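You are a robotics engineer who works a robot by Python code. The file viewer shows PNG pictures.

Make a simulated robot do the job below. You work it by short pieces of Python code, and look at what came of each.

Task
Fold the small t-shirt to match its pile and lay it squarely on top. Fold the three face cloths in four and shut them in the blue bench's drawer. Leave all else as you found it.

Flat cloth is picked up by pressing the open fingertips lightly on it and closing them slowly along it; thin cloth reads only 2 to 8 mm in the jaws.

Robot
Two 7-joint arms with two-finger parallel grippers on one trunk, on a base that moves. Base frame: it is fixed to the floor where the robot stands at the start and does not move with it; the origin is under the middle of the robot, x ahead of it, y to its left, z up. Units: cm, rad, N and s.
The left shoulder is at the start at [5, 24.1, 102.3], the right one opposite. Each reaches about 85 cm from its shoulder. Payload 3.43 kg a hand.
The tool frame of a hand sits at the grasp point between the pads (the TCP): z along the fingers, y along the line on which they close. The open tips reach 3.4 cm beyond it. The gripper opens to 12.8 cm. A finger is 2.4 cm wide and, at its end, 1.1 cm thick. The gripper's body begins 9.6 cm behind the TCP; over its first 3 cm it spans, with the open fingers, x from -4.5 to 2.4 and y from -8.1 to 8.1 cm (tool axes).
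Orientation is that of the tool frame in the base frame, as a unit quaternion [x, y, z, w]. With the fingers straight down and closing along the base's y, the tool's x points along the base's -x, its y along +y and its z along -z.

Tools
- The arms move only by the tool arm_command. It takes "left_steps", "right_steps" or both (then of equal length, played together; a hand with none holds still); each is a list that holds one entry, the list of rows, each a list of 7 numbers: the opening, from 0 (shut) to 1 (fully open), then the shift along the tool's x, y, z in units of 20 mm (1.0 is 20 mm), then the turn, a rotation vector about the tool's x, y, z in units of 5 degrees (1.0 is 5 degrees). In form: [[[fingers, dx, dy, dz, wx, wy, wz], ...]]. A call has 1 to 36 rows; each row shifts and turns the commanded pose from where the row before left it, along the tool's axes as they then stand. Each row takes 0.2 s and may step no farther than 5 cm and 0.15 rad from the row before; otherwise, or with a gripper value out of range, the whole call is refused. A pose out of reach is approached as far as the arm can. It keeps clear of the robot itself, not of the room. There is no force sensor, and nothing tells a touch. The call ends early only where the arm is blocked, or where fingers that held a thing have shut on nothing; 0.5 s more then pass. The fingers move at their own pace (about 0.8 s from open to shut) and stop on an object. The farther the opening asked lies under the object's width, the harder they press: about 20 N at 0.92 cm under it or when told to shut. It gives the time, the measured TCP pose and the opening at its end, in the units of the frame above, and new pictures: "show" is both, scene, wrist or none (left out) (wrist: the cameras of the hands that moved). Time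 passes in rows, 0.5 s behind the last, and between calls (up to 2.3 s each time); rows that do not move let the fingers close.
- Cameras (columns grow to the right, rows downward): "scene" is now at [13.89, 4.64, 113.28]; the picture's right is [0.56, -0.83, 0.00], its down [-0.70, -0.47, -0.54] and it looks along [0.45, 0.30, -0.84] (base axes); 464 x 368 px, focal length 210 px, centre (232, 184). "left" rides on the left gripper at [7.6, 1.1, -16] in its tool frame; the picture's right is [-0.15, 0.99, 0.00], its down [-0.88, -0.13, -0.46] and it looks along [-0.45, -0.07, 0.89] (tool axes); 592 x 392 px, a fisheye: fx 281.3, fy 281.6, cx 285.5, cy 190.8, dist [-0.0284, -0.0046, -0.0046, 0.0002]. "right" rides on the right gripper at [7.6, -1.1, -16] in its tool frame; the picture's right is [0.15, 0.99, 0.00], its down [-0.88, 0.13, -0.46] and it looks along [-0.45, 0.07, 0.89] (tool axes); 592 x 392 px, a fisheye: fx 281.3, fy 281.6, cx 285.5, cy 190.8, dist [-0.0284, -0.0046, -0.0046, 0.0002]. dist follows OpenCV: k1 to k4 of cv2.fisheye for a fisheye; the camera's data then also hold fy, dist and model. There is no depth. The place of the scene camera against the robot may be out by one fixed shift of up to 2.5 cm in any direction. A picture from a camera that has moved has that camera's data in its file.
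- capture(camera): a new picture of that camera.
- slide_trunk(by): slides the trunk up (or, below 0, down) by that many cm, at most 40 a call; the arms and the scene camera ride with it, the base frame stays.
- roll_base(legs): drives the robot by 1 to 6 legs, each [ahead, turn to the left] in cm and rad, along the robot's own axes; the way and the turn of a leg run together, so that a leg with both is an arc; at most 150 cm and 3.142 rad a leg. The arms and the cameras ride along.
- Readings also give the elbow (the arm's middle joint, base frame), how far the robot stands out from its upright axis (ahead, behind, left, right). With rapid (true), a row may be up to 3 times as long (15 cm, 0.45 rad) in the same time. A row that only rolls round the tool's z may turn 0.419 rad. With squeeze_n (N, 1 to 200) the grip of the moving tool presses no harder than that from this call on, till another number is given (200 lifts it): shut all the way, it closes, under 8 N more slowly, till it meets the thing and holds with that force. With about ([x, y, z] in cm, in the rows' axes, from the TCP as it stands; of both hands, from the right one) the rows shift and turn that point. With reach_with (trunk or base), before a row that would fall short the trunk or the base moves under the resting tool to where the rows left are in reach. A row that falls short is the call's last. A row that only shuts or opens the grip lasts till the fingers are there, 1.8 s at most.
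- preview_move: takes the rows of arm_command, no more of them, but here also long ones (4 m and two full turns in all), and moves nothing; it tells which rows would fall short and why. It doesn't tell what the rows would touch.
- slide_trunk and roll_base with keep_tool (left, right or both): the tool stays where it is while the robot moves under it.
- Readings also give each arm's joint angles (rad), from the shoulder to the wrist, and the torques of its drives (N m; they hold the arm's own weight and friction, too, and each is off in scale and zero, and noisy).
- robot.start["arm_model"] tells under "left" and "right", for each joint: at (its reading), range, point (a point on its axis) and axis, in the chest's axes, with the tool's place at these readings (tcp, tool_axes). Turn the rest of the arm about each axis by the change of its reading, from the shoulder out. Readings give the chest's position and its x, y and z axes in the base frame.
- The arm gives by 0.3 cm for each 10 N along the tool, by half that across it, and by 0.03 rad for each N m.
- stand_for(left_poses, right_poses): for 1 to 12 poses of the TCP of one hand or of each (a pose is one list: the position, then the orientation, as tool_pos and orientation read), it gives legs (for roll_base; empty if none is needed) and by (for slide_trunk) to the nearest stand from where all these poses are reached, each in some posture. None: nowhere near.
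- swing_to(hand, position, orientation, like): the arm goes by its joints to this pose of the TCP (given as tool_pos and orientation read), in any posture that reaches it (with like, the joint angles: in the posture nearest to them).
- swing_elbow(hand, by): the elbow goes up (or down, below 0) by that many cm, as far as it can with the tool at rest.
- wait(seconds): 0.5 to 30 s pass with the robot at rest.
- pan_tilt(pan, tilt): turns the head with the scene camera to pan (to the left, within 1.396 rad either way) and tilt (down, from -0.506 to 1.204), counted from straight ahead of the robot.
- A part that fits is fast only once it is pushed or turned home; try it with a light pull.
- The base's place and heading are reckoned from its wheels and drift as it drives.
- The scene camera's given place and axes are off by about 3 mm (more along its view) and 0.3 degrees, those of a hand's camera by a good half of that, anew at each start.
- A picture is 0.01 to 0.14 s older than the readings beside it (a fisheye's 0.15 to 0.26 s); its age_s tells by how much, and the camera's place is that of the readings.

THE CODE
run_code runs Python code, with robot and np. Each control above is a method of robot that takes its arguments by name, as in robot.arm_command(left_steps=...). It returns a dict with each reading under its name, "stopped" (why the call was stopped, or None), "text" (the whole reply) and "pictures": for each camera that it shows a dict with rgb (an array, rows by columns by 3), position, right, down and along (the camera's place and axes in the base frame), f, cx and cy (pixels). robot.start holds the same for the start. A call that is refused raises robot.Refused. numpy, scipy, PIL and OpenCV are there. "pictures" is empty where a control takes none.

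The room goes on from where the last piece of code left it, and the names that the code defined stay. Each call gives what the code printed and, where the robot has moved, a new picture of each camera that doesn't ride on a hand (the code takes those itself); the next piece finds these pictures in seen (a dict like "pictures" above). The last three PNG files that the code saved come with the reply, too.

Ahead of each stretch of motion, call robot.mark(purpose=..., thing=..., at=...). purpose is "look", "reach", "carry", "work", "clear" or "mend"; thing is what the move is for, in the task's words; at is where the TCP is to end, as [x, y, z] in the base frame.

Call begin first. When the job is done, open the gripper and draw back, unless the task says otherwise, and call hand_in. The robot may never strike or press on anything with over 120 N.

Request:
begin()

```text
The code runs in /workdir/runs/start0.
t: 0.0
left_tool_pos: [39.91, 47.67, 85.03]
left_orientation: [-0.001, 1.0, 0.0, 0.0]
left_finger_gap: 12.79
left_joint angles: [-0.326, 1.937, 0.243, 1.731, 1.899, -1.417, 0.241]
left_joint torques: [7.94, 9.14, 6.74, -2.13, -0.01, 0.11, 0.06]
left_elbow: [10.5, 52.9, 112.6]
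right_tool_pos: [37.23, 1.9, 87.75]
right_orientation: [0.001, 1.0, 0.0, 0.001]
right_finger_gap: 12.79
right_joint angles: [1.73, 0.185, -1.449, 1.74, -1.391, 1.691, -1.564]
right_joint torques: [11.98, 0.72, 7.12, -1.24, -0.01, -0.06, -0.07]
right_elbow: [35.4, -27.8, 107.4]
trunk travel left (down, up): [-19.4, 20.7]
robot x, y, heading: [-0.04, 0.19, -0.001]
stands out: [44.0, 28.0, 59.0, 33.0]
chest position: [-0.0, 0.0, 102.25]
chest axes: [[1.0, 0.0, 0.0], [0.0, 1.0, 0.0], [0.0, 0.0, 1.0]]
head pan, tilt: [0.592, 1.002]
at 0 s; pictures: scene
```

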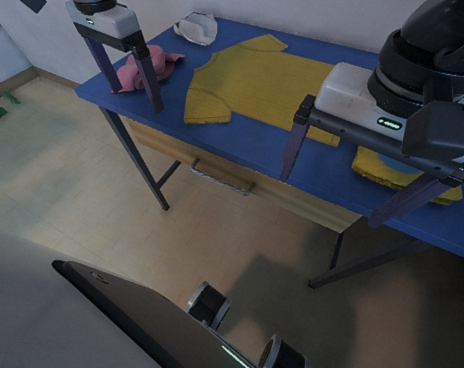

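```python
import numpy as np, cv2, json
from PIL import Image
print(robot.start.keys())
print(robot.start['arm_model'])
def save(p,name,scale=2):
    im=Image.fromarray(np.asarray(p['rgb']).astype(np.uint8))
    im=im.resize((im.width*scale,im.height*scale),Image.LANCZOS); im.save(name)
P={}
for c in ['scene','left','right']:
    r=robot.capture(camera=c)
    p=r['pictures'][c]; P[c]=p
    print({k:v for k,v in p.items() if k!='rgb'})
    save(p,c+'.png')
print(r.keys())
```

```text
dict_keys(['stopped', 'text', 't', 'left_tool_pos', 'left_orientation', 'left_finger_gap', 'left_joint angles', 'left_joint torques', 'left_elbow', 'right_tool_pos', 'right_orientation', 'right_finger_gap', 'right_joint angles', 'right_joint torques', 'right_elbow', 'trunk travel left (down, up)', 'robot x, y, heading', 'stands out', 'chest position', 'chest axes', 'head pan, tilt', 'pictures', 'arm_model'])
{'left': {'at': [-0.32673, 1.93679, 0.24225, 1.73154, 1.89944, -1.41703, 0.24068], 'range': [[-1.15192, 2.96706], [-0.40143, 2.56563], [-2.56563, 2.56563], [0.03491, 2.51327], [-2.86234, 2.86234], [-2.00713, 2.00713], [-3.00197, 3.00197]], 'point': [[5.0, 17.67, 0.0], [5.0, 24.11, 0.0], [6.07, 32.8, 3.15], [10.54, 52.89, 10.31], [20.31, 52.46, 9.48], [39.89, 47.68, 6.37], [39.9, 47.68, 0.87]], 'axis': [[0.0, -1.0, 0.0], [0.9471, 0.0, -0.321], [-0.1149, -0.9337, -0.339], [-0.0638, 0.3475, -0.9355], [-0.9602, 0.2342, 0.1524], [-0.2369, -0.9715, 0.0004], [-0.0006, 0.0005, 1.0]], 'slides': [False, False, False, False, False, False, False], 'tcp': [39.91, 47.67, -17.23], 'tool_axes': [[-1.0, -0.0015, -0.0006], [-0.0015, 1.0, -0.0005], [0.0006, -0.0005, -1.0]]}, 'right': {'at': [1.72962, 0.18448, -1.4488, 1.74044, -1.39103, 1.69157, -1.56382], 'range': [[-1.15192, 2.96706], [-0.40143, 2.56563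], [-2.56563, 2.56563], [0.03491, 2.51327], [-2.86234, 2.86234], [-2.00713, 2.00713], [-3.00197, 3.00197]], 'point': [[5.0, -17.68, 0.0], [5.0, -24.12, 0.0], [14.03, -25.82, 1.45], [35.41, -27.85, 5.12], [37.32, -18.35, 6.63], [37.21, 1.9, 9.09], [37.21, 1.9, 3.59]], 'axis': [[0.0, -1.0, 0.0], [0.1582, 0.0, -0.9874], [0.9707, -0.1834, 0.1555], [-0.1791, -0.1197, 0.9765], [-0.0058, 0.9927, 0.1206], [-1.0, -0.0057, -0.001], [0.001, 0.0001, -1.0]], 'slides': [False, False, False, False, False, False, False], 'tcp': [37.23, 1.9, -14.51], 'tool_axes': [[-1.0, 0.0013, -0.001], [0.0013, 1.0, 0.0001], [0.001, 0.0001, -1.0]]}}
{'position': array([ 13.89,   4.64, 113.28]), 'right': array([ 0.5581, -0.8298,  0.    ]), 'down': array([-0.6992, -0.4703, -0.5384]), 'along': array([ 0.4467,  0.3005, -0.8427]), 'f': 210.3, 'cx': 232.0, 'cy': 184.0, 'age_s': 0.105}
{'position': array([ 32.3 ,  48.85, 100.99]), 'right': array([ 1.453e-01,  9.893e-01, -3.000e-04]), 'down': array([ 0.8811, -0.1293,  0.455 ]), 'along': array([ 0.4501, -0.0664, -0.8904]), 'f': 281.3, 'cx': 285.5, 'cy': 190.8, 'fy': 281.6, 'dist': array([-0.0284, -0.0046, -0.0046,  0.0002]), 'model': 'fisheye', 'age_s': 0.189}
{'position': array([ 29.7 ,   0.76, 103.71]), 'right': array([-1.448e-01,  9.895e-01,  3.000e-04]), 'down': array([0.881 , 0.1287, 0.4554]), 'along': array([ 0.4506,  0.0663, -0.8903]), 'f': 281.3, 'cx': 285.5, 'cy': 190.8, 'fy': 281.6, 'dist': array([-0.0284, -0.0046, -0.0046,  0.0002]), 'model': 'fisheye', 'age_s': 0.167}
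dict_keys(['stopped', 'text', 'taken', 'pictures'])
at 0 s; pictures: scene.png, left.png, right.png
```

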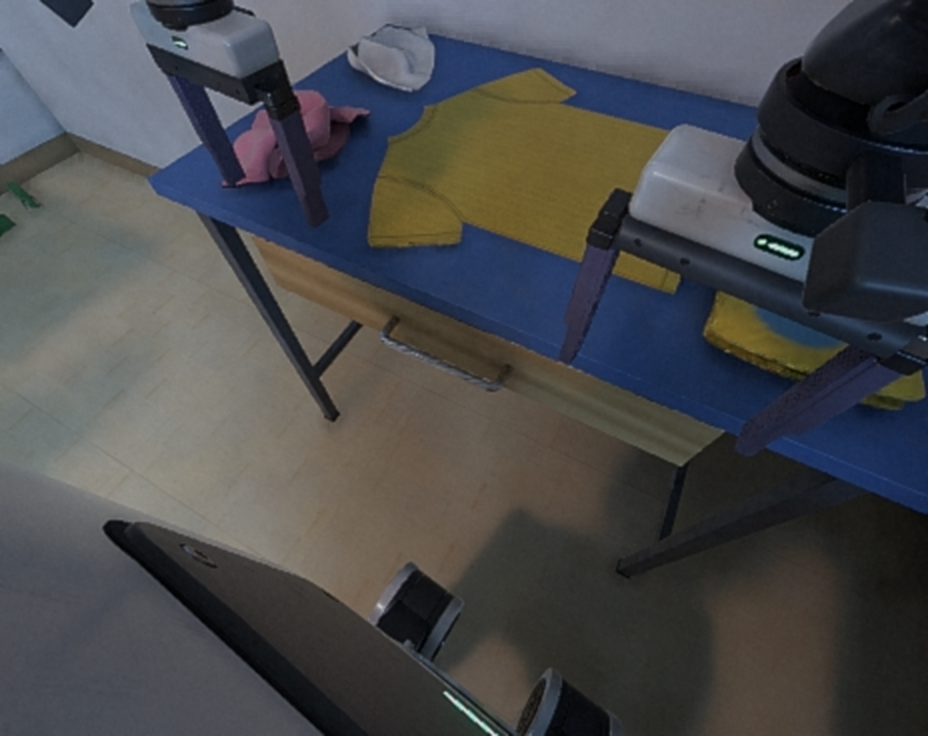

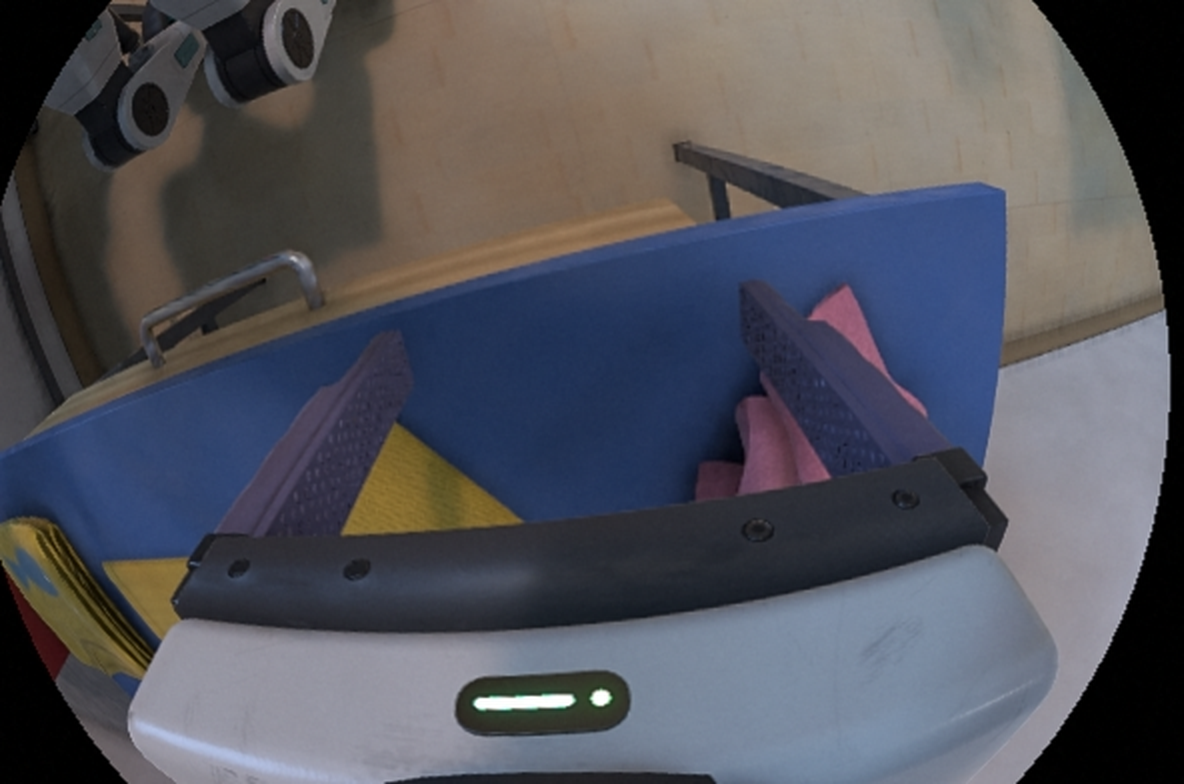

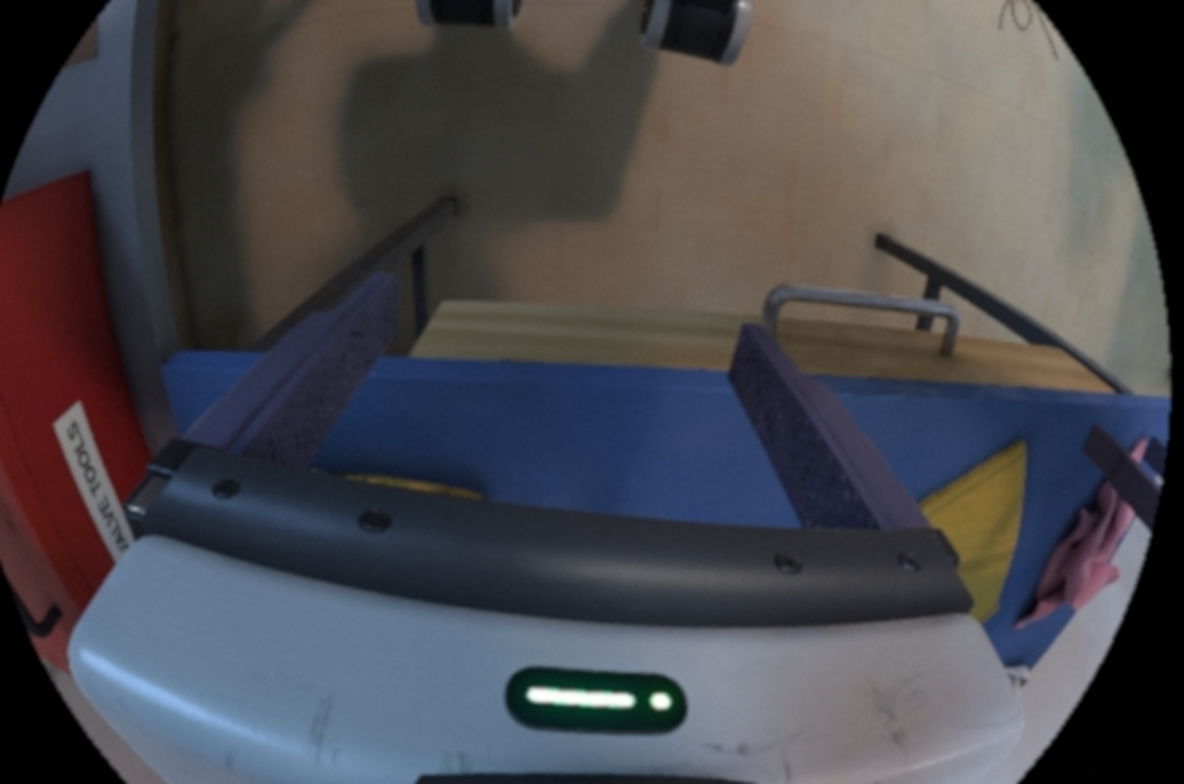

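```python
robot.mark(purpose="look",thing="bench, pile and face cloths",at=[37.2,1.9,87.8])
r=robot.pan_tilt(pan=-0.35,tilt=0.75)
p=r['pictures']['scene'];P['s1']=p;save(p,'s1.png',3)
print(r['text'])
print({k:v for k,v in p.items() if k!='rgb'})
```

```text
t: 1.6
left_tool_pos: [39.91, 47.67, 85.03]
left_orientation: [-0.001, 1.0, 0.0, 0.0]
left_finger_gap: 12.79
left_joint angles: [-0.326, 1.937, 0.243, 1.731, 1.899, -1.417, 0.241]
left_joint torques: [7.96, 9.31, 6.64, -2.26, 0.02, 0.07, 0.06]
left_elbow: [10.5, 52.9, 112.6]
right_tool_pos: [37.23, 1.9, 87.75]
right_orientation: [0.001, 1.0, 0.0, 0.001]
right_finger_gap: 12.79
right_joint angles: [1.73, 0.185, -1.449, 1.74, -1.391, 1.691, -1.564]
right_joint torques: [11.88, 0.74, 6.88, -1.56, 0.02, -0.03, -0.01]
right_elbow: [35.4, -27.8, 107.4]
trunk travel left (down, up): [-19.4, 20.7]
robot x, y, heading: [-0.04, 0.19, -0.001]
stands out: [44.0, 28.0, 59.0, 33.0]
chest position: [-0.0, 0.0, 102.25]
chest axes: [[1.0, 0.0, 0.0], [0.0, 1.0, 0.0], [0.0, 0.0, 1.0]]
head pan, tilt: [-0.349, 0.749]
{'position': array([ 16.51,  -3.46, 115.63]), 'right': array([-0.3421, -0.9397,  0.    ]), 'down': array([-0.6399,  0.233 , -0.7323]), 'along': array([ 0.6881, -0.2505, -0.681 ]), 'f': 210.3, 'cx': 232.0, 'cy': 184.0, 'age_s': 0.097}
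at 2 s; pictures: scene, s1.png
```

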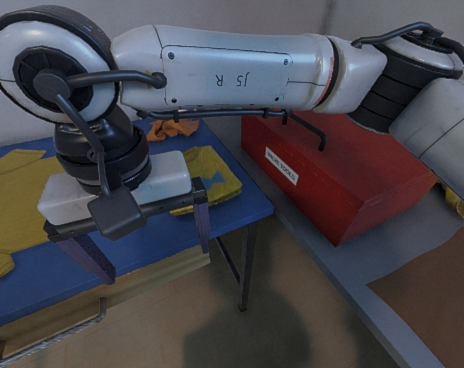

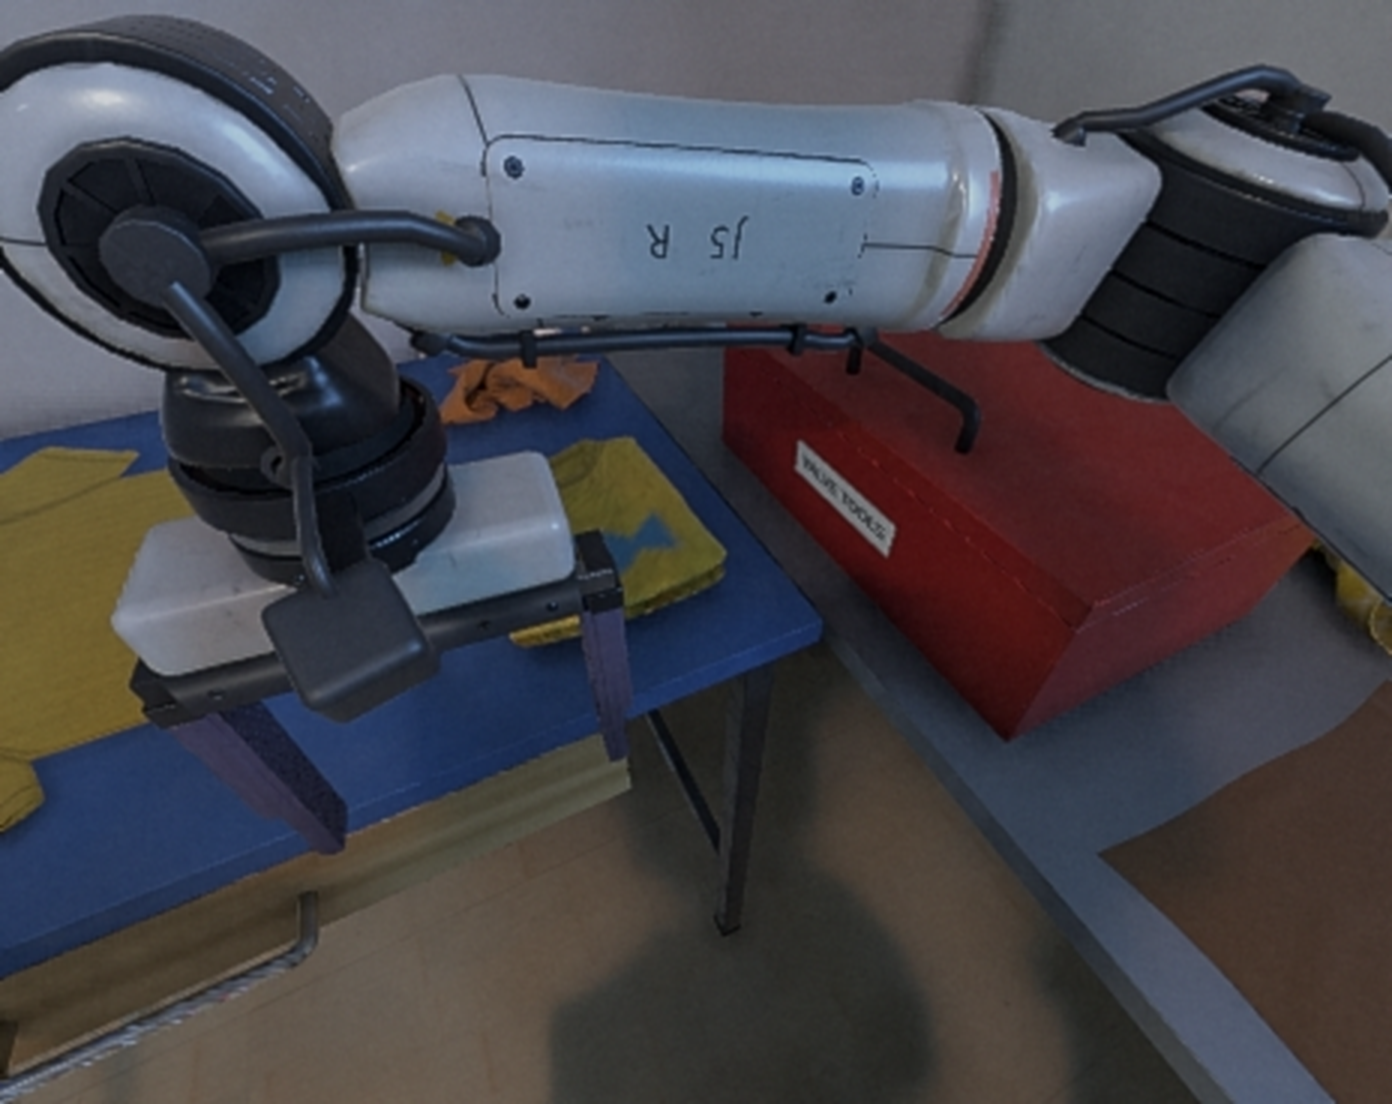

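```python
from scipy.spatial.transform import Rotation as Rot, Slerp
def ray(p,u,v):
    if p.get('model')=='fisheye':
        K=np.array([[p['f'],0,p['cx']],[0,p['fy'],p['cy']],[0,0,1.]])
        x=(u-p['cx'])/p['f'];y=(v-p['cy'])/p['fy']
        td=np.hypot(x,y);th=td;k=p['dist']
        for _ in range(30):
            th=td/(1+k[0]*th**2+k[1]*th**4+k[2]*th**6+k[3]*th**8)
        s=np.sin(th)/max(td,1e-9)
        d=np.array([x*s,y*s,np.cos(th)])
    else:
        d=np.array([(u-p['cx'])/p['f'],(v-p['cy'])/p['f'],1.])
    w=d[0]*np.array(p['right'])+d[1]*np.array(p['down'])+d[2]*np.array(p['along'])
    return np.array(p['position'],float),w/np.linalg.norm(w)
def proj(p,X):
    X=np.asarray(X,float)-np.array(p['position'])
    x=X@np.array(p['right']);y=X@np.array(p['down']);z=X@np.array(p['along'])
    if p.get('model')=='fisheye':
        r=np.hypot(x,y);th=np.arctan2(r,z);k=p['dist']
        td=th*(1+k[0]*th**2+k[1]*th**4+k[2]*th**6+k[3]*th**8)
        return np.stack([p['cx']+p['f']*td*x/np.maximum(r,1e-9),p['cy']+p['fy']*td*y/np.maximum(r,1e-9)],-1)
    zz=np.where(z>1e-3,z,1e-3)
    return np.stack([p['cx']+p['f']*x/zz,p['cy']+p['f']*y/zz],-1)
def onz(p,u,v,z):
    o,d=ray(p,u,v);return o+d*(z-o[2])/d[2]
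def tri(*obs):
    A=np.zeros((3,3));b=np.zeros(3);L=[]
    for p,u,v in obs:
        o,d=ray(p,u,v);M=np.eye(3)-np.outer(d,d);A+=M;b+=M@o;L.append((o,M))
    X=np.linalg.solve(A,b)
    return X.round(2),[round(float(np.linalg.norm(M@(X-o))),2) for o,M in L]
S,L_,R_=P['scene'],P['left'],P['right']
print('FL',tri((S,74.7,89.3),(L_,502,96)))
print('FR',tri((P['s1'],274,209),(R_,81.5,183.5)))
print('sleeve',tri((S,184.5,122),(L_,198.5,211.5),(R_,512.5,220)), tri((L_,198.5,211.5),(R_,512.5,220)))
print('pinktip',tri((L_,423,142),(R_,571,219)),tri((L_,423,142),(S,111,92)))
print('handle base L',tri((L_,158,152),(R_,474,176)),tri((L_,158,152),(R_,474,176),(S,197,159)))
print('handle base R',tri((L_,79,182),(R_,385,166)))
print('handle corner L',tri((L_,149,129),(R_,476,155)))
print('handle corner R',tri((L_,72.5,162),(R_,388,147)))
print('drawer bottom L',tri((L_,335,100),(R_,531,174)))
print('drawer bottom R',tri((S,341,233),(R_,221,150)),tri((P['s1'],210,263),(R_,221,150)))
print('leg L foot',tri((L_,339,75),(R_,440,119)))
```

```text
FL (array([35.58, 72.4 , 76.93]), [1.09, 1.09])
FR (array([ 46.95, -26.13,  74.  ]), [0.81, 0.81])
sleeve (array([43.5 , 38.4 , 77.08]), [1.38, 1.72, 0.35]) (array([44.  , 38.28, 77.59]), [1.02, 1.02])
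pinktip (array([40.72, 60.5 , 78.01]), [0.02, 0.02]) (array([39.34, 60.18, 79.02]), [1.02, 1.02])
handle base L (array([39.92, 31.84, 70.52]), [0.19, 0.19]) (array([39.42, 32.05, 70.15]), [0.82, 0.39, 1.2])
handle base R (array([41.38, 15.93, 70.33]), [0.37, 0.37])
handle corner L (array([36.8 , 31.19, 69.96]), [0.29, 0.29])
handle corner R (array([38.46, 15.69, 70.03]), [0.07, 0.07])
drawer bottom L (array([37.99, 54.31, 65.5 ]), [0.36, 0.36])
drawer bottom R (array([46.15, -8.37, 58.9 ]), [0.43, 0.43]) (array([46.27, -7.77, 57.66]), [0.55, 0.55])
leg L foot (array([39.89, 66.63,  1.28]), [0.43, 0.43])
at 2 s; pictures: none, as the robot has not moved
```

```python
from PIL import ImageDraw
def crop(p,box,name,scale=6,gamma=0.75,pts=None,grid=10):
    a=np.asarray(p['rgb']).astype(np.float32)/255
    a=(255*a**gamma).astype(np.uint8)
    x0,y0,x1,y1=box
    im=Image.fromarray(a).crop(box).resize(((x1-x0)*scale,(y1-y0)*scale),Image.BICUBIC)
    d=ImageDraw.Draw(im)
    for x in range((x0//grid+1)*grid,x1,grid):
        X=(x+.5-x0)*scale;d.line([X,0,X,6],fill='white');d.text((X-8,8),str(x),fill='white')
    for y in range((y0//grid+1)*grid,y1,grid):
        Y=(y+.5-y0)*scale;d.line([0,Y,6,Y],fill='white');d.text((8,Y-5),str(y),fill='white')
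    if pts is not None:
        for u,v in pts:
            X=(u+.5-x0)*scale;Y=(v+.5-y0)*scale
            d.ellipse([X-3,Y-3,X+3,Y+3],outline='red')
    im.save(name);return im
def tips(pos,q,gap):
    R=Rot.from_quat(q);o=[]
    for sy in (-1,1):
        for sx in (-1,1):
            for t in (0,1.1):
                o.append(np.array(pos)+R.apply([sx*1.2,sy*(gap/2+t),3.4]))
    return np.array(o)
st=robot.start
T=np.vstack([tips(st['left_tool_pos'],st['left_orientation'],12.79),tips(st['right_tool_pos'],st['right_orientation'],12.79)])
crop(S,(60,0,464,250),'a.png',4,pts=proj(S,T),grid=20)
crop(P['s1'],(0,100,300,320),'b.png',5,pts=proj(P['s1'],T),grid=20)
crop(L_,(120,80,520,280),'c.png',4,pts=proj(L_,T),grid=20)
```

```text
at 2 s; pictures: a.png, b.png, c.png
```

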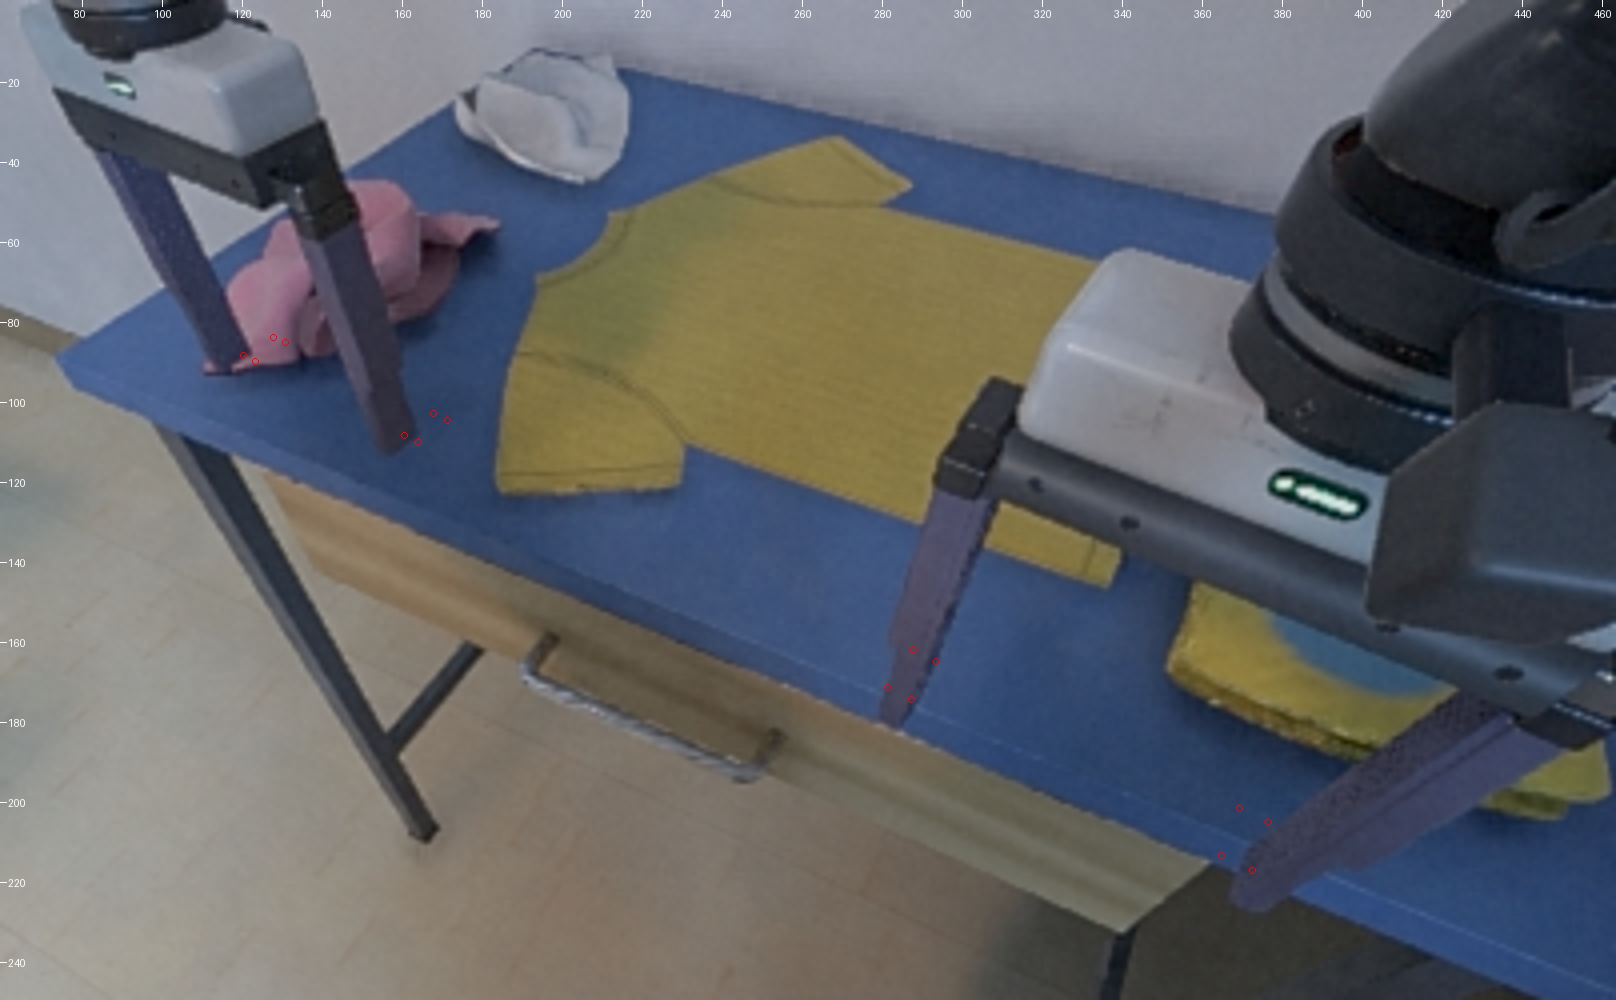

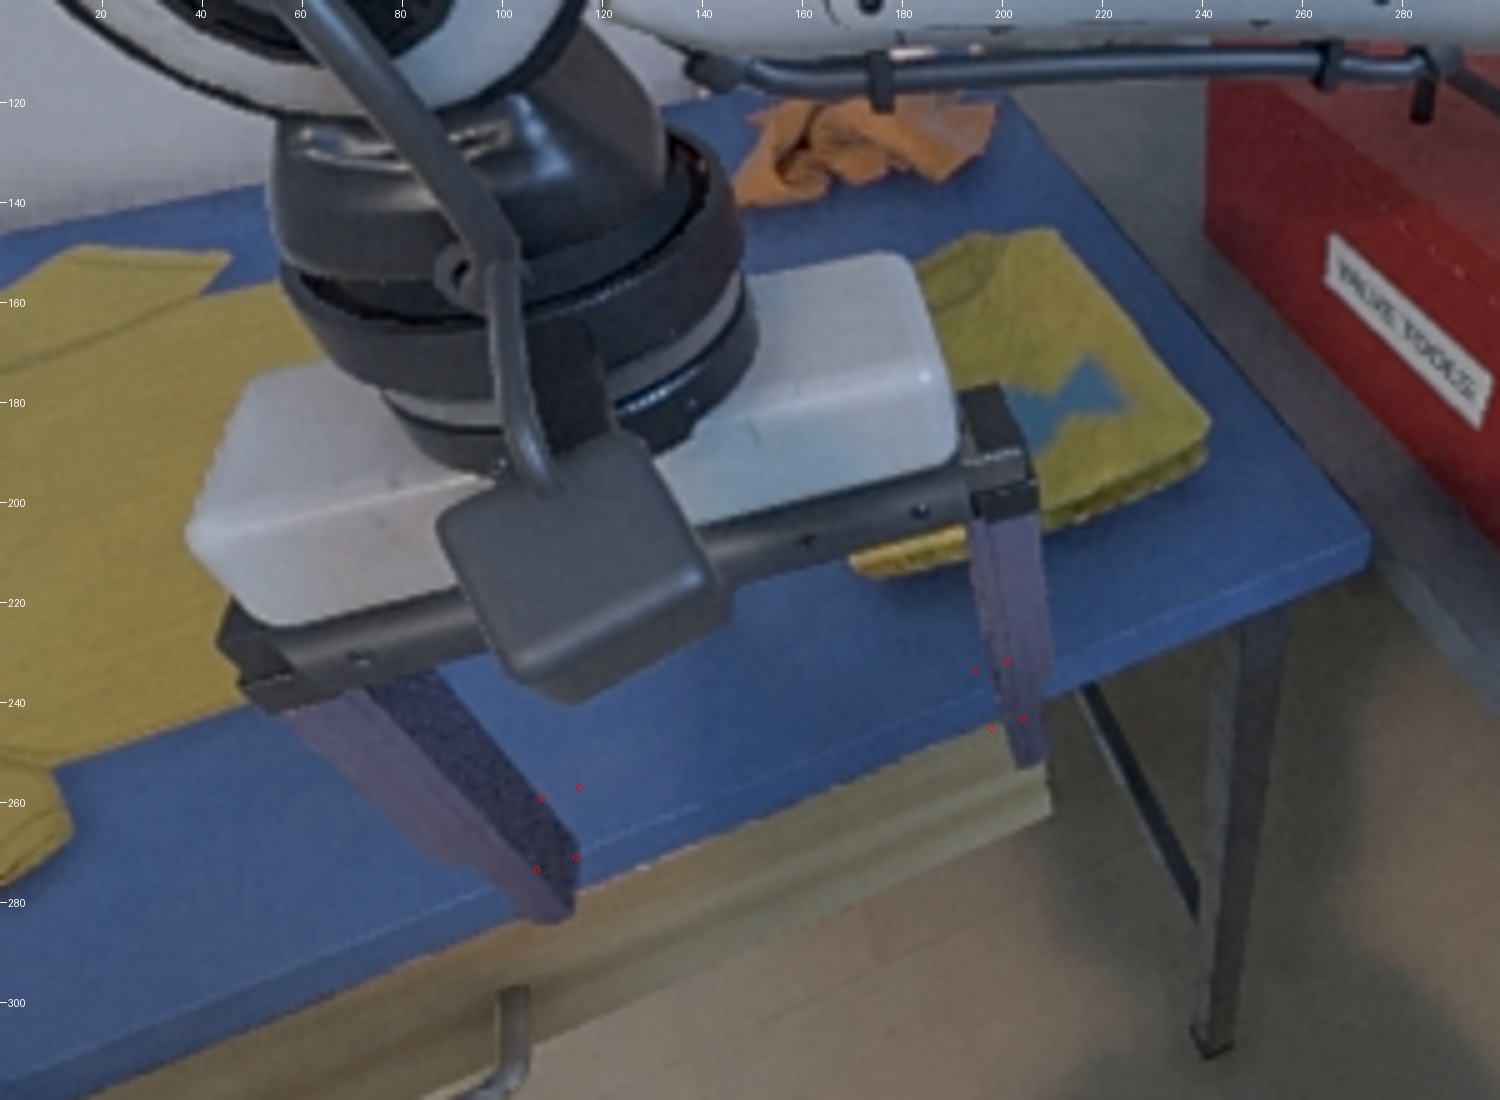

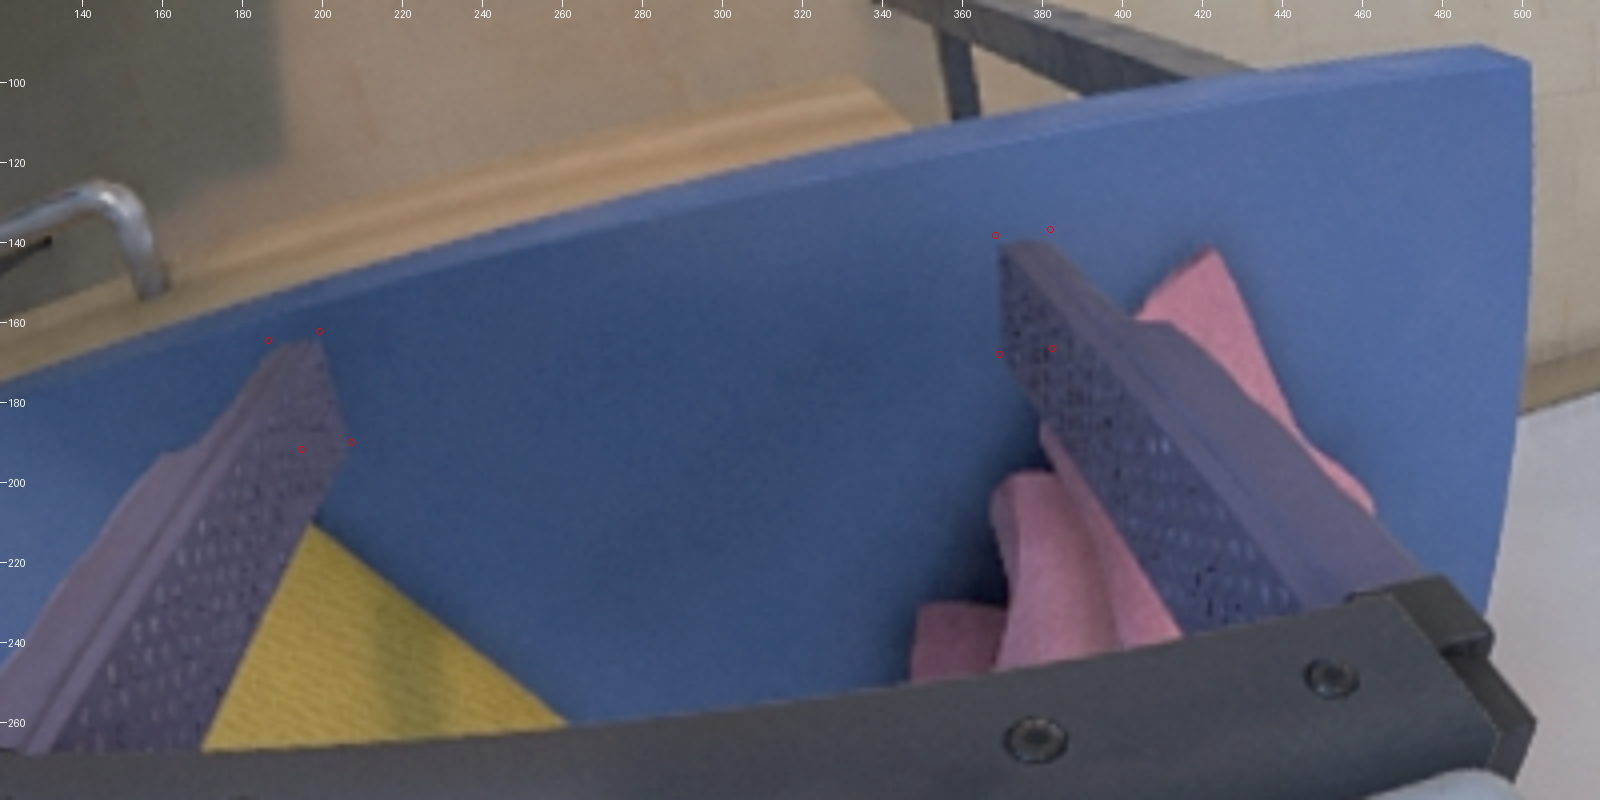

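```python
from scipy.optimize import least_squares
S1=P['s1']
def sh(p,d):
    q=dict(p);q['position']=np.array(p['position'])+d;return q
known=[(S,(158,112.3),[38.85,40.75,81.7]),(S,(282.5,181.3),[36.17,8.85,84.4]),(S,(371.5,226.5),[36.17,-5.05,84.4]),
(S1,(109.5,283.5),[36.17,8.85,84.4]),(S1,(205.3,252.8),[36.17,-5.05,84.4])]
corr=[[(S,73.7,88.5),(L_,502,94.5)],[(S1,273.5,205.5),(R_,81.5,183.5)],[(S,110.5,92),(L_,422.5,141.5),(R_,571,219)],[(S,184,122),(R_,512.5,220)],
[(S,197,158.5),(L_,157.5,152),(R_,474,176)],[(S,253,182.5),(S1,102,297),(L_,79,182),(R_,385,166)],[(S,340.5,232.7),(S1,209.5,262),(R_,221,150)],
[(S,268.5,33.5),(S1,15,148.5)],[(S,287.7,45.7),(S1,46,150.5)]]
X0=[tri(*c)[0] for c in corr[:7]]+[onz(S,268.5,33.5,77),onz(S,287.7,45.7,77)]
def res(x):
    d=x[:3];o=[]
    for p,uv,X in known:o+=list(proj(sh(p,d),X)-uv)
    for i,c in enumerate(corr):
        X=x[3+3*i:6+3*i]
        for p,u,v in c:
            pp=sh(p,d) if 'model' not in p else p
            o+=list(proj(pp,X)-[u,v])
    return np.array(o)
s=least_squares(res,np.r_[0,0,0,np.ravel(X0)],loss='soft_l1')
print(s.x[:3].round(2));print(s.x[3:].reshape(-1,3).round(2));print(res(s.x).round(1))
DS=s.x[:3].copy()
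def ortho(p,z,xr=(25,105),yr=(-40,85),k=12,gamma=0.75):
    xs=np.arange(xr[1],xr[0],-1/k);ys=np.arange(yr[1],yr[0],-1/k)
    Y,X=np.meshgrid(ys,xs);W=np.stack([X,Y,np.full_like(X,z)],-1)
    uv=proj(p,W).astype(np.float32)
    a=(255*(np.asarray(p['rgb'])/255.)**gamma).astype(np.uint8)
    return cv2.remap(a,uv[...,0],uv[...,1],cv2.INTER_CUBIC)
def gridim(a,xr,yr,k,name,step=5):
    im=Image.fromarray(a);d=ImageDraw.Draw(im)
    for x in range(int(np.ceil(xr[0]/step))*step,int(xr[1])+1,step):
        d.text((2,(xr[1]-x)*k-5),str(x),fill='white')
        for y in range(int(np.ceil(yr[0]/step))*step,int(yr[1])+1,step):
            U,V=(yr[1]-y)*k,(xr[1]-x)*k
            d.line([U-3,V,U+3,V],fill='white');d.line([U,V-3,U,V+3],fill='white')
    for y in range(int(np.ceil(yr[0]/step))*step,int(yr[1])+1,step):
        d.text(((yr[1]-y)*k-6,im.height-12),str(y),fill='white')
    im.save(name);return im
xr,yr=(25,105),(-40,85)
gridim(ortho(sh(S,DS),77),xr,yr,12,'a.png');gridim(ortho(sh(S1,DS),77),xr,yr,12,'b.png')
gridim((ortho(L_,77)//2+ortho(R_,77)//2),xr,yr,12,'c.png')
```

```text
[ 2.35  0.4  -0.81]
[[ 36.18  70.86  77.89]
 [ 45.24 -22.73  78.4 ]
 [ 40.59  60.33  78.25]
 [ 42.41  36.33  78.45]
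 [ 39.94  31.8   70.56]
 [ 41.64  15.93  70.44]
 [ 43.31  -6.3   66.86]
 [ 96.98  43.14  77.02]
 [ 89.74  32.19  78.32]]
[-2.5 -0.4 -0.8 -1.1 -0.6 -0.3  1.1 -0.4  1.  -0.7  0.2 -0.1  0.1 -0.1
  0.   1.4 -0.2  0.4  1.   0.1  0.1 -0.1  0.6  0.1  0.  -0.1 -0.  -0.1
  0.  -0.2 -0.1 -1.2 -0.3  1.4  0.6  0.5 -1.   1.2 -0.2 -0.6 -0.7  4.8
  0.9  0.2  0.2  0.3  0.7  0.2  0.1  0.3 -0.1 -0.2  0.1  0.4 -0.2 -0.3]
at 2 s; pictures: a.png, b.png, c.png
```

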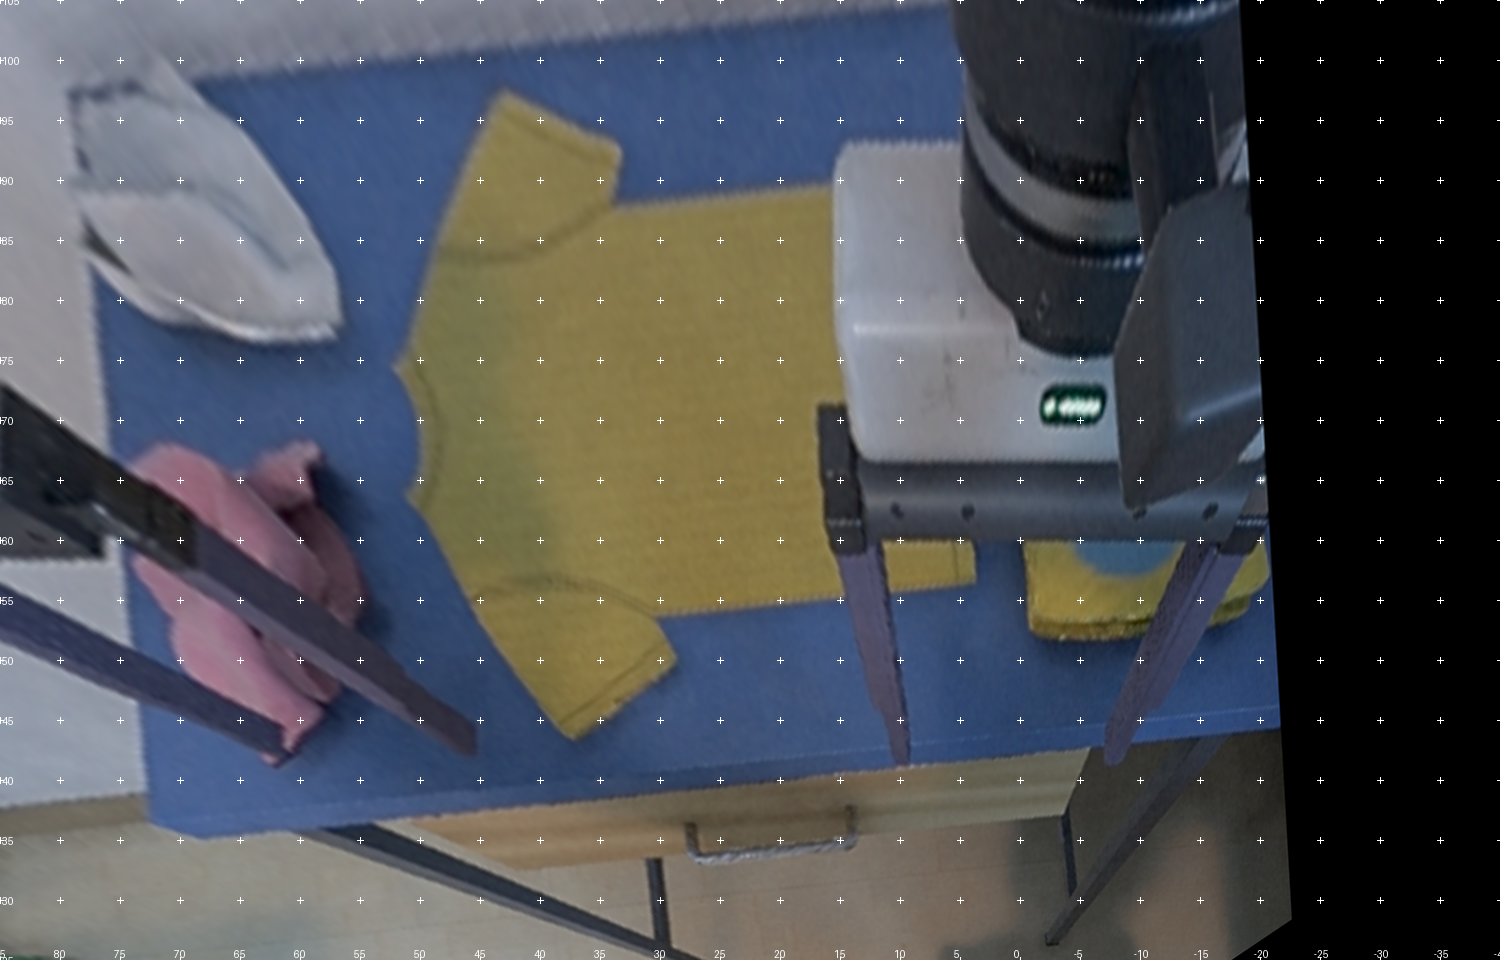

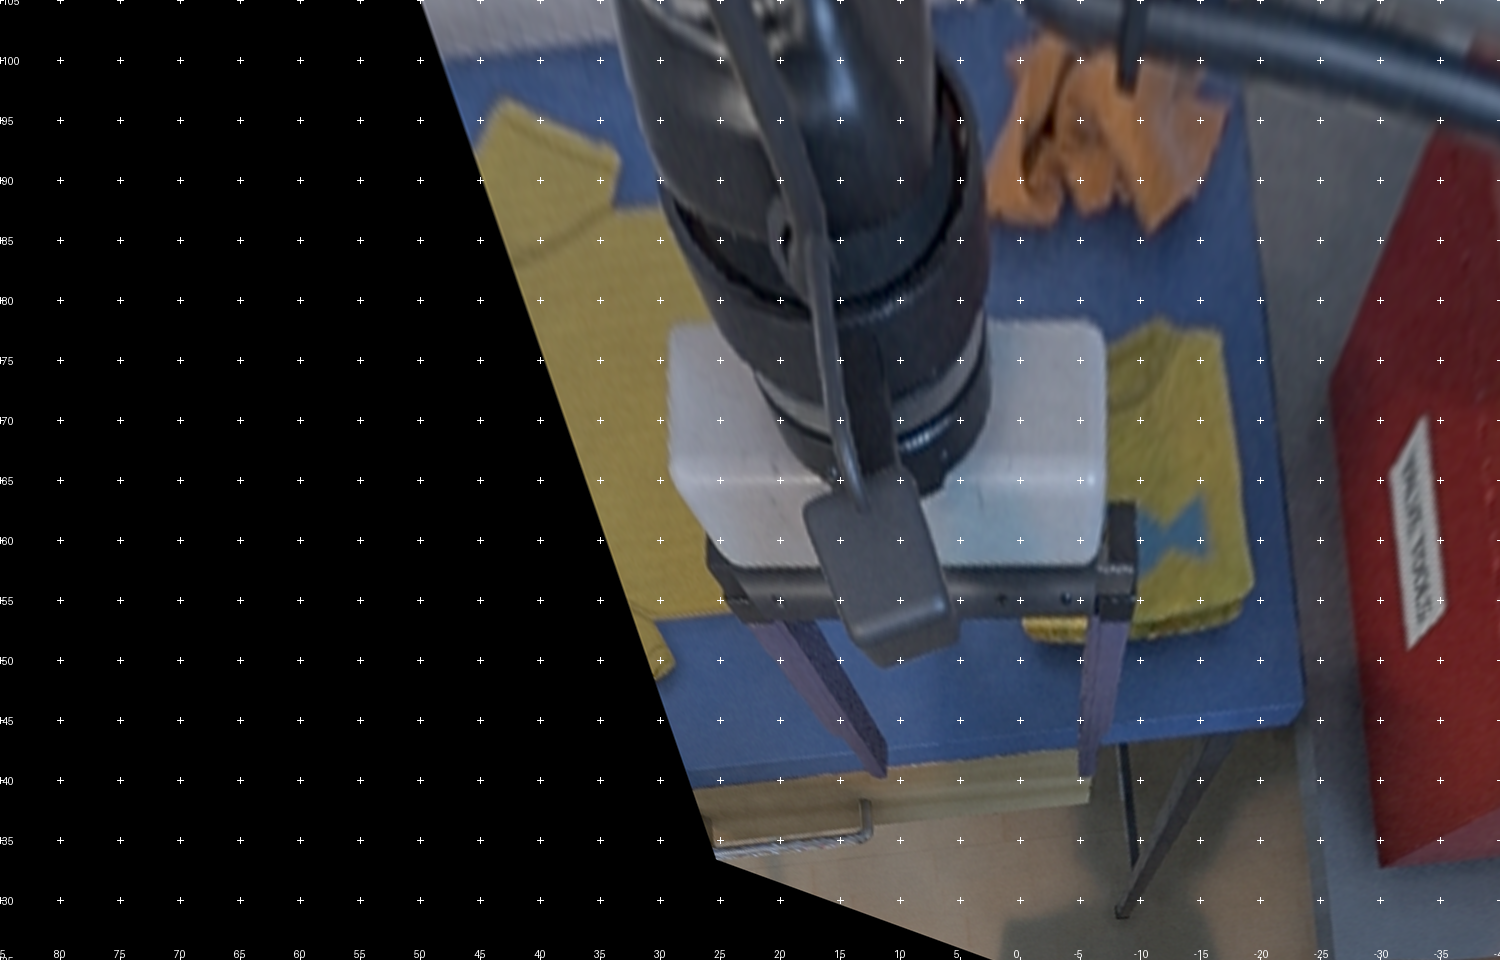

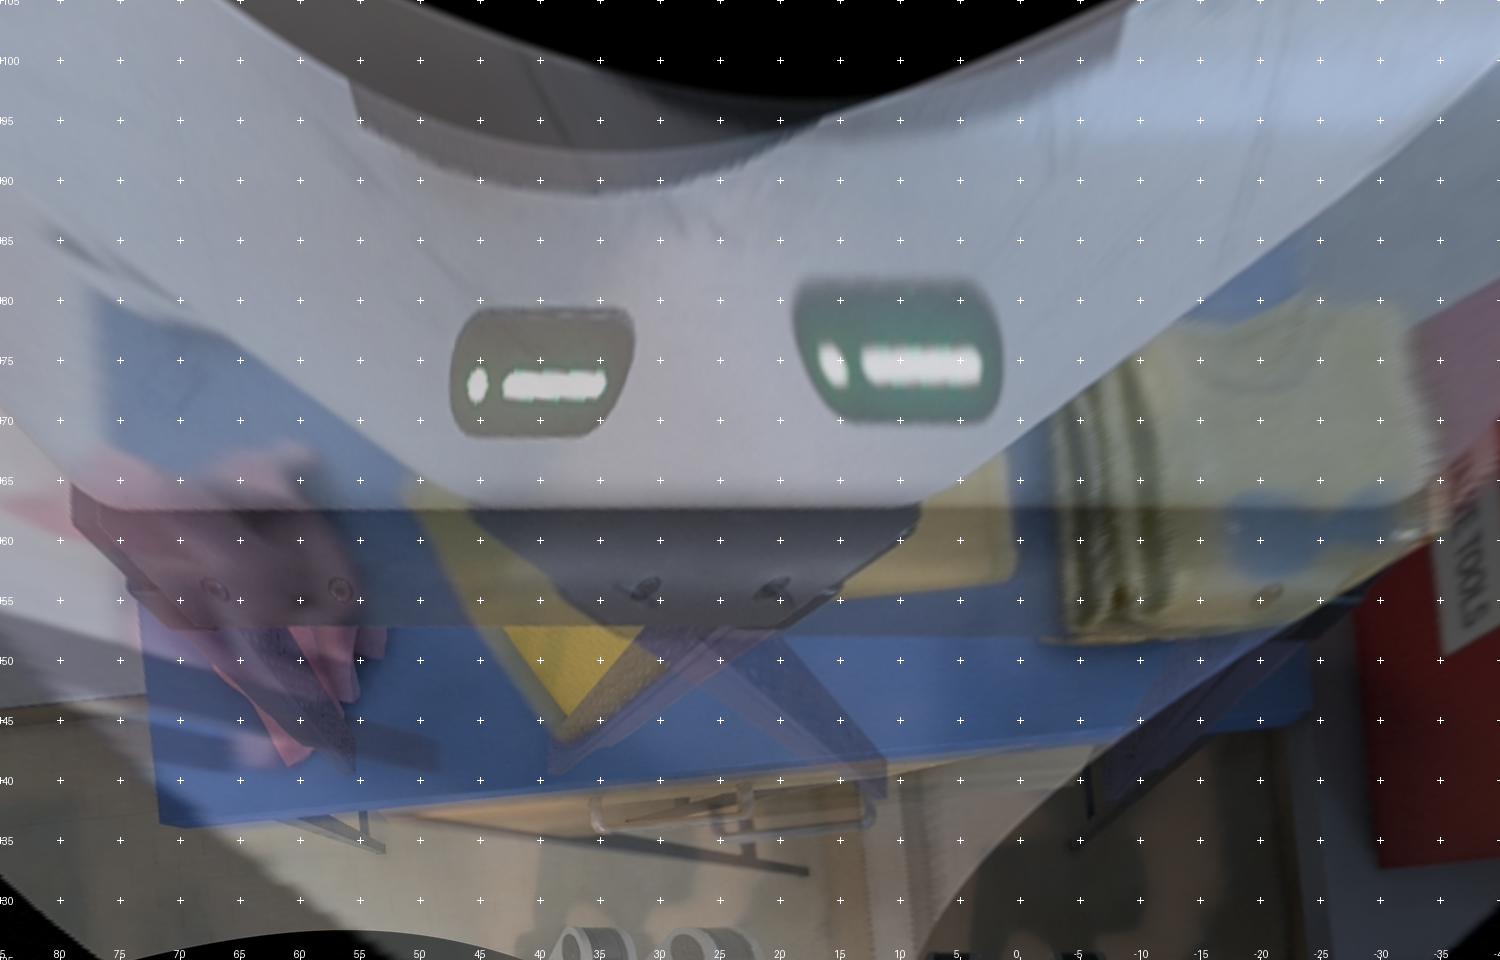

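```python
import time
robot.mark(purpose="reach",thing="small t-shirt",at=[37.2,1.9,102.8])
t0=time.time()
r=robot.slide_trunk(by=15)
print(time.time()-t0,r['t'])
robot.mark(purpose="look",thing="floor beside the grey bench",at=[37.2,1.9,102.8])
r=robot.pan_tilt(pan=-1.25,tilt=1.15)
print(r['text'])
p=r['pictures']['scene'];P['s2']=p;crop(p,(0,0,464,368),'a.png',3,grid=20)
print('room corner',onz(sh(S,DS),35,74,0),onz(sh(S,DS),74,88,0))
for c in ['left','right']:
    P[c+'2']=robot.capture(camera=c)['pictures'][c];crop(P[c+'2'],(0,0,592,392),c+'.png',2,grid=20)
```

```text
1.2269537448883057 4.1
t: 5.7
left_tool_pos: [39.9, 47.66, 100.01]
left_orientation: [-0.001, 1.0, 0.0, 0.0]
left_finger_gap: 12.79
left_joint angles: [-0.332, 1.932, 0.248, 1.733, 1.894, -1.417, 0.243]
left_joint torques: [7.8, 9.15, 6.44, -2.12, 0.03, 0.06, 0.02]
left_elbow: [10.5, 52.91, 127.6]
right_tool_pos: [37.22, 1.91, 102.75]
right_orientation: [0.001, 1.0, 0.0, 0.001]
right_finger_gap: 12.79
right_joint angles: [1.726, 0.185, -1.449, 1.742, -1.395, 1.691, -1.562]
right_joint torques: [11.63, 0.91, 7.47, -1.23, 0.0, -0.1, -0.05]
right_elbow: [35.4, -27.8, 122.4]
trunk travel left (down, up): [-34.4, 5.7]
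robot x, y, heading: [-0.04, 0.19, -0.001]
stands out: [44.0, 28.0, 59.0, 33.0]
chest position: [0.0, -0.0, 117.41]
chest axes: [[1.0, 0.0, 0.0], [0.0, 1.0, 0.0], [0.0, 0.0, 1.0]]
head pan, tilt: [-1.25, 1.15]
room corner [7.42934308e+01 2.70414394e+02 1.42108547e-14] [ 81.53856133 219.58532857   0.        ]
at 6 s; pictures: scene, a.png, left.png, right.png
```

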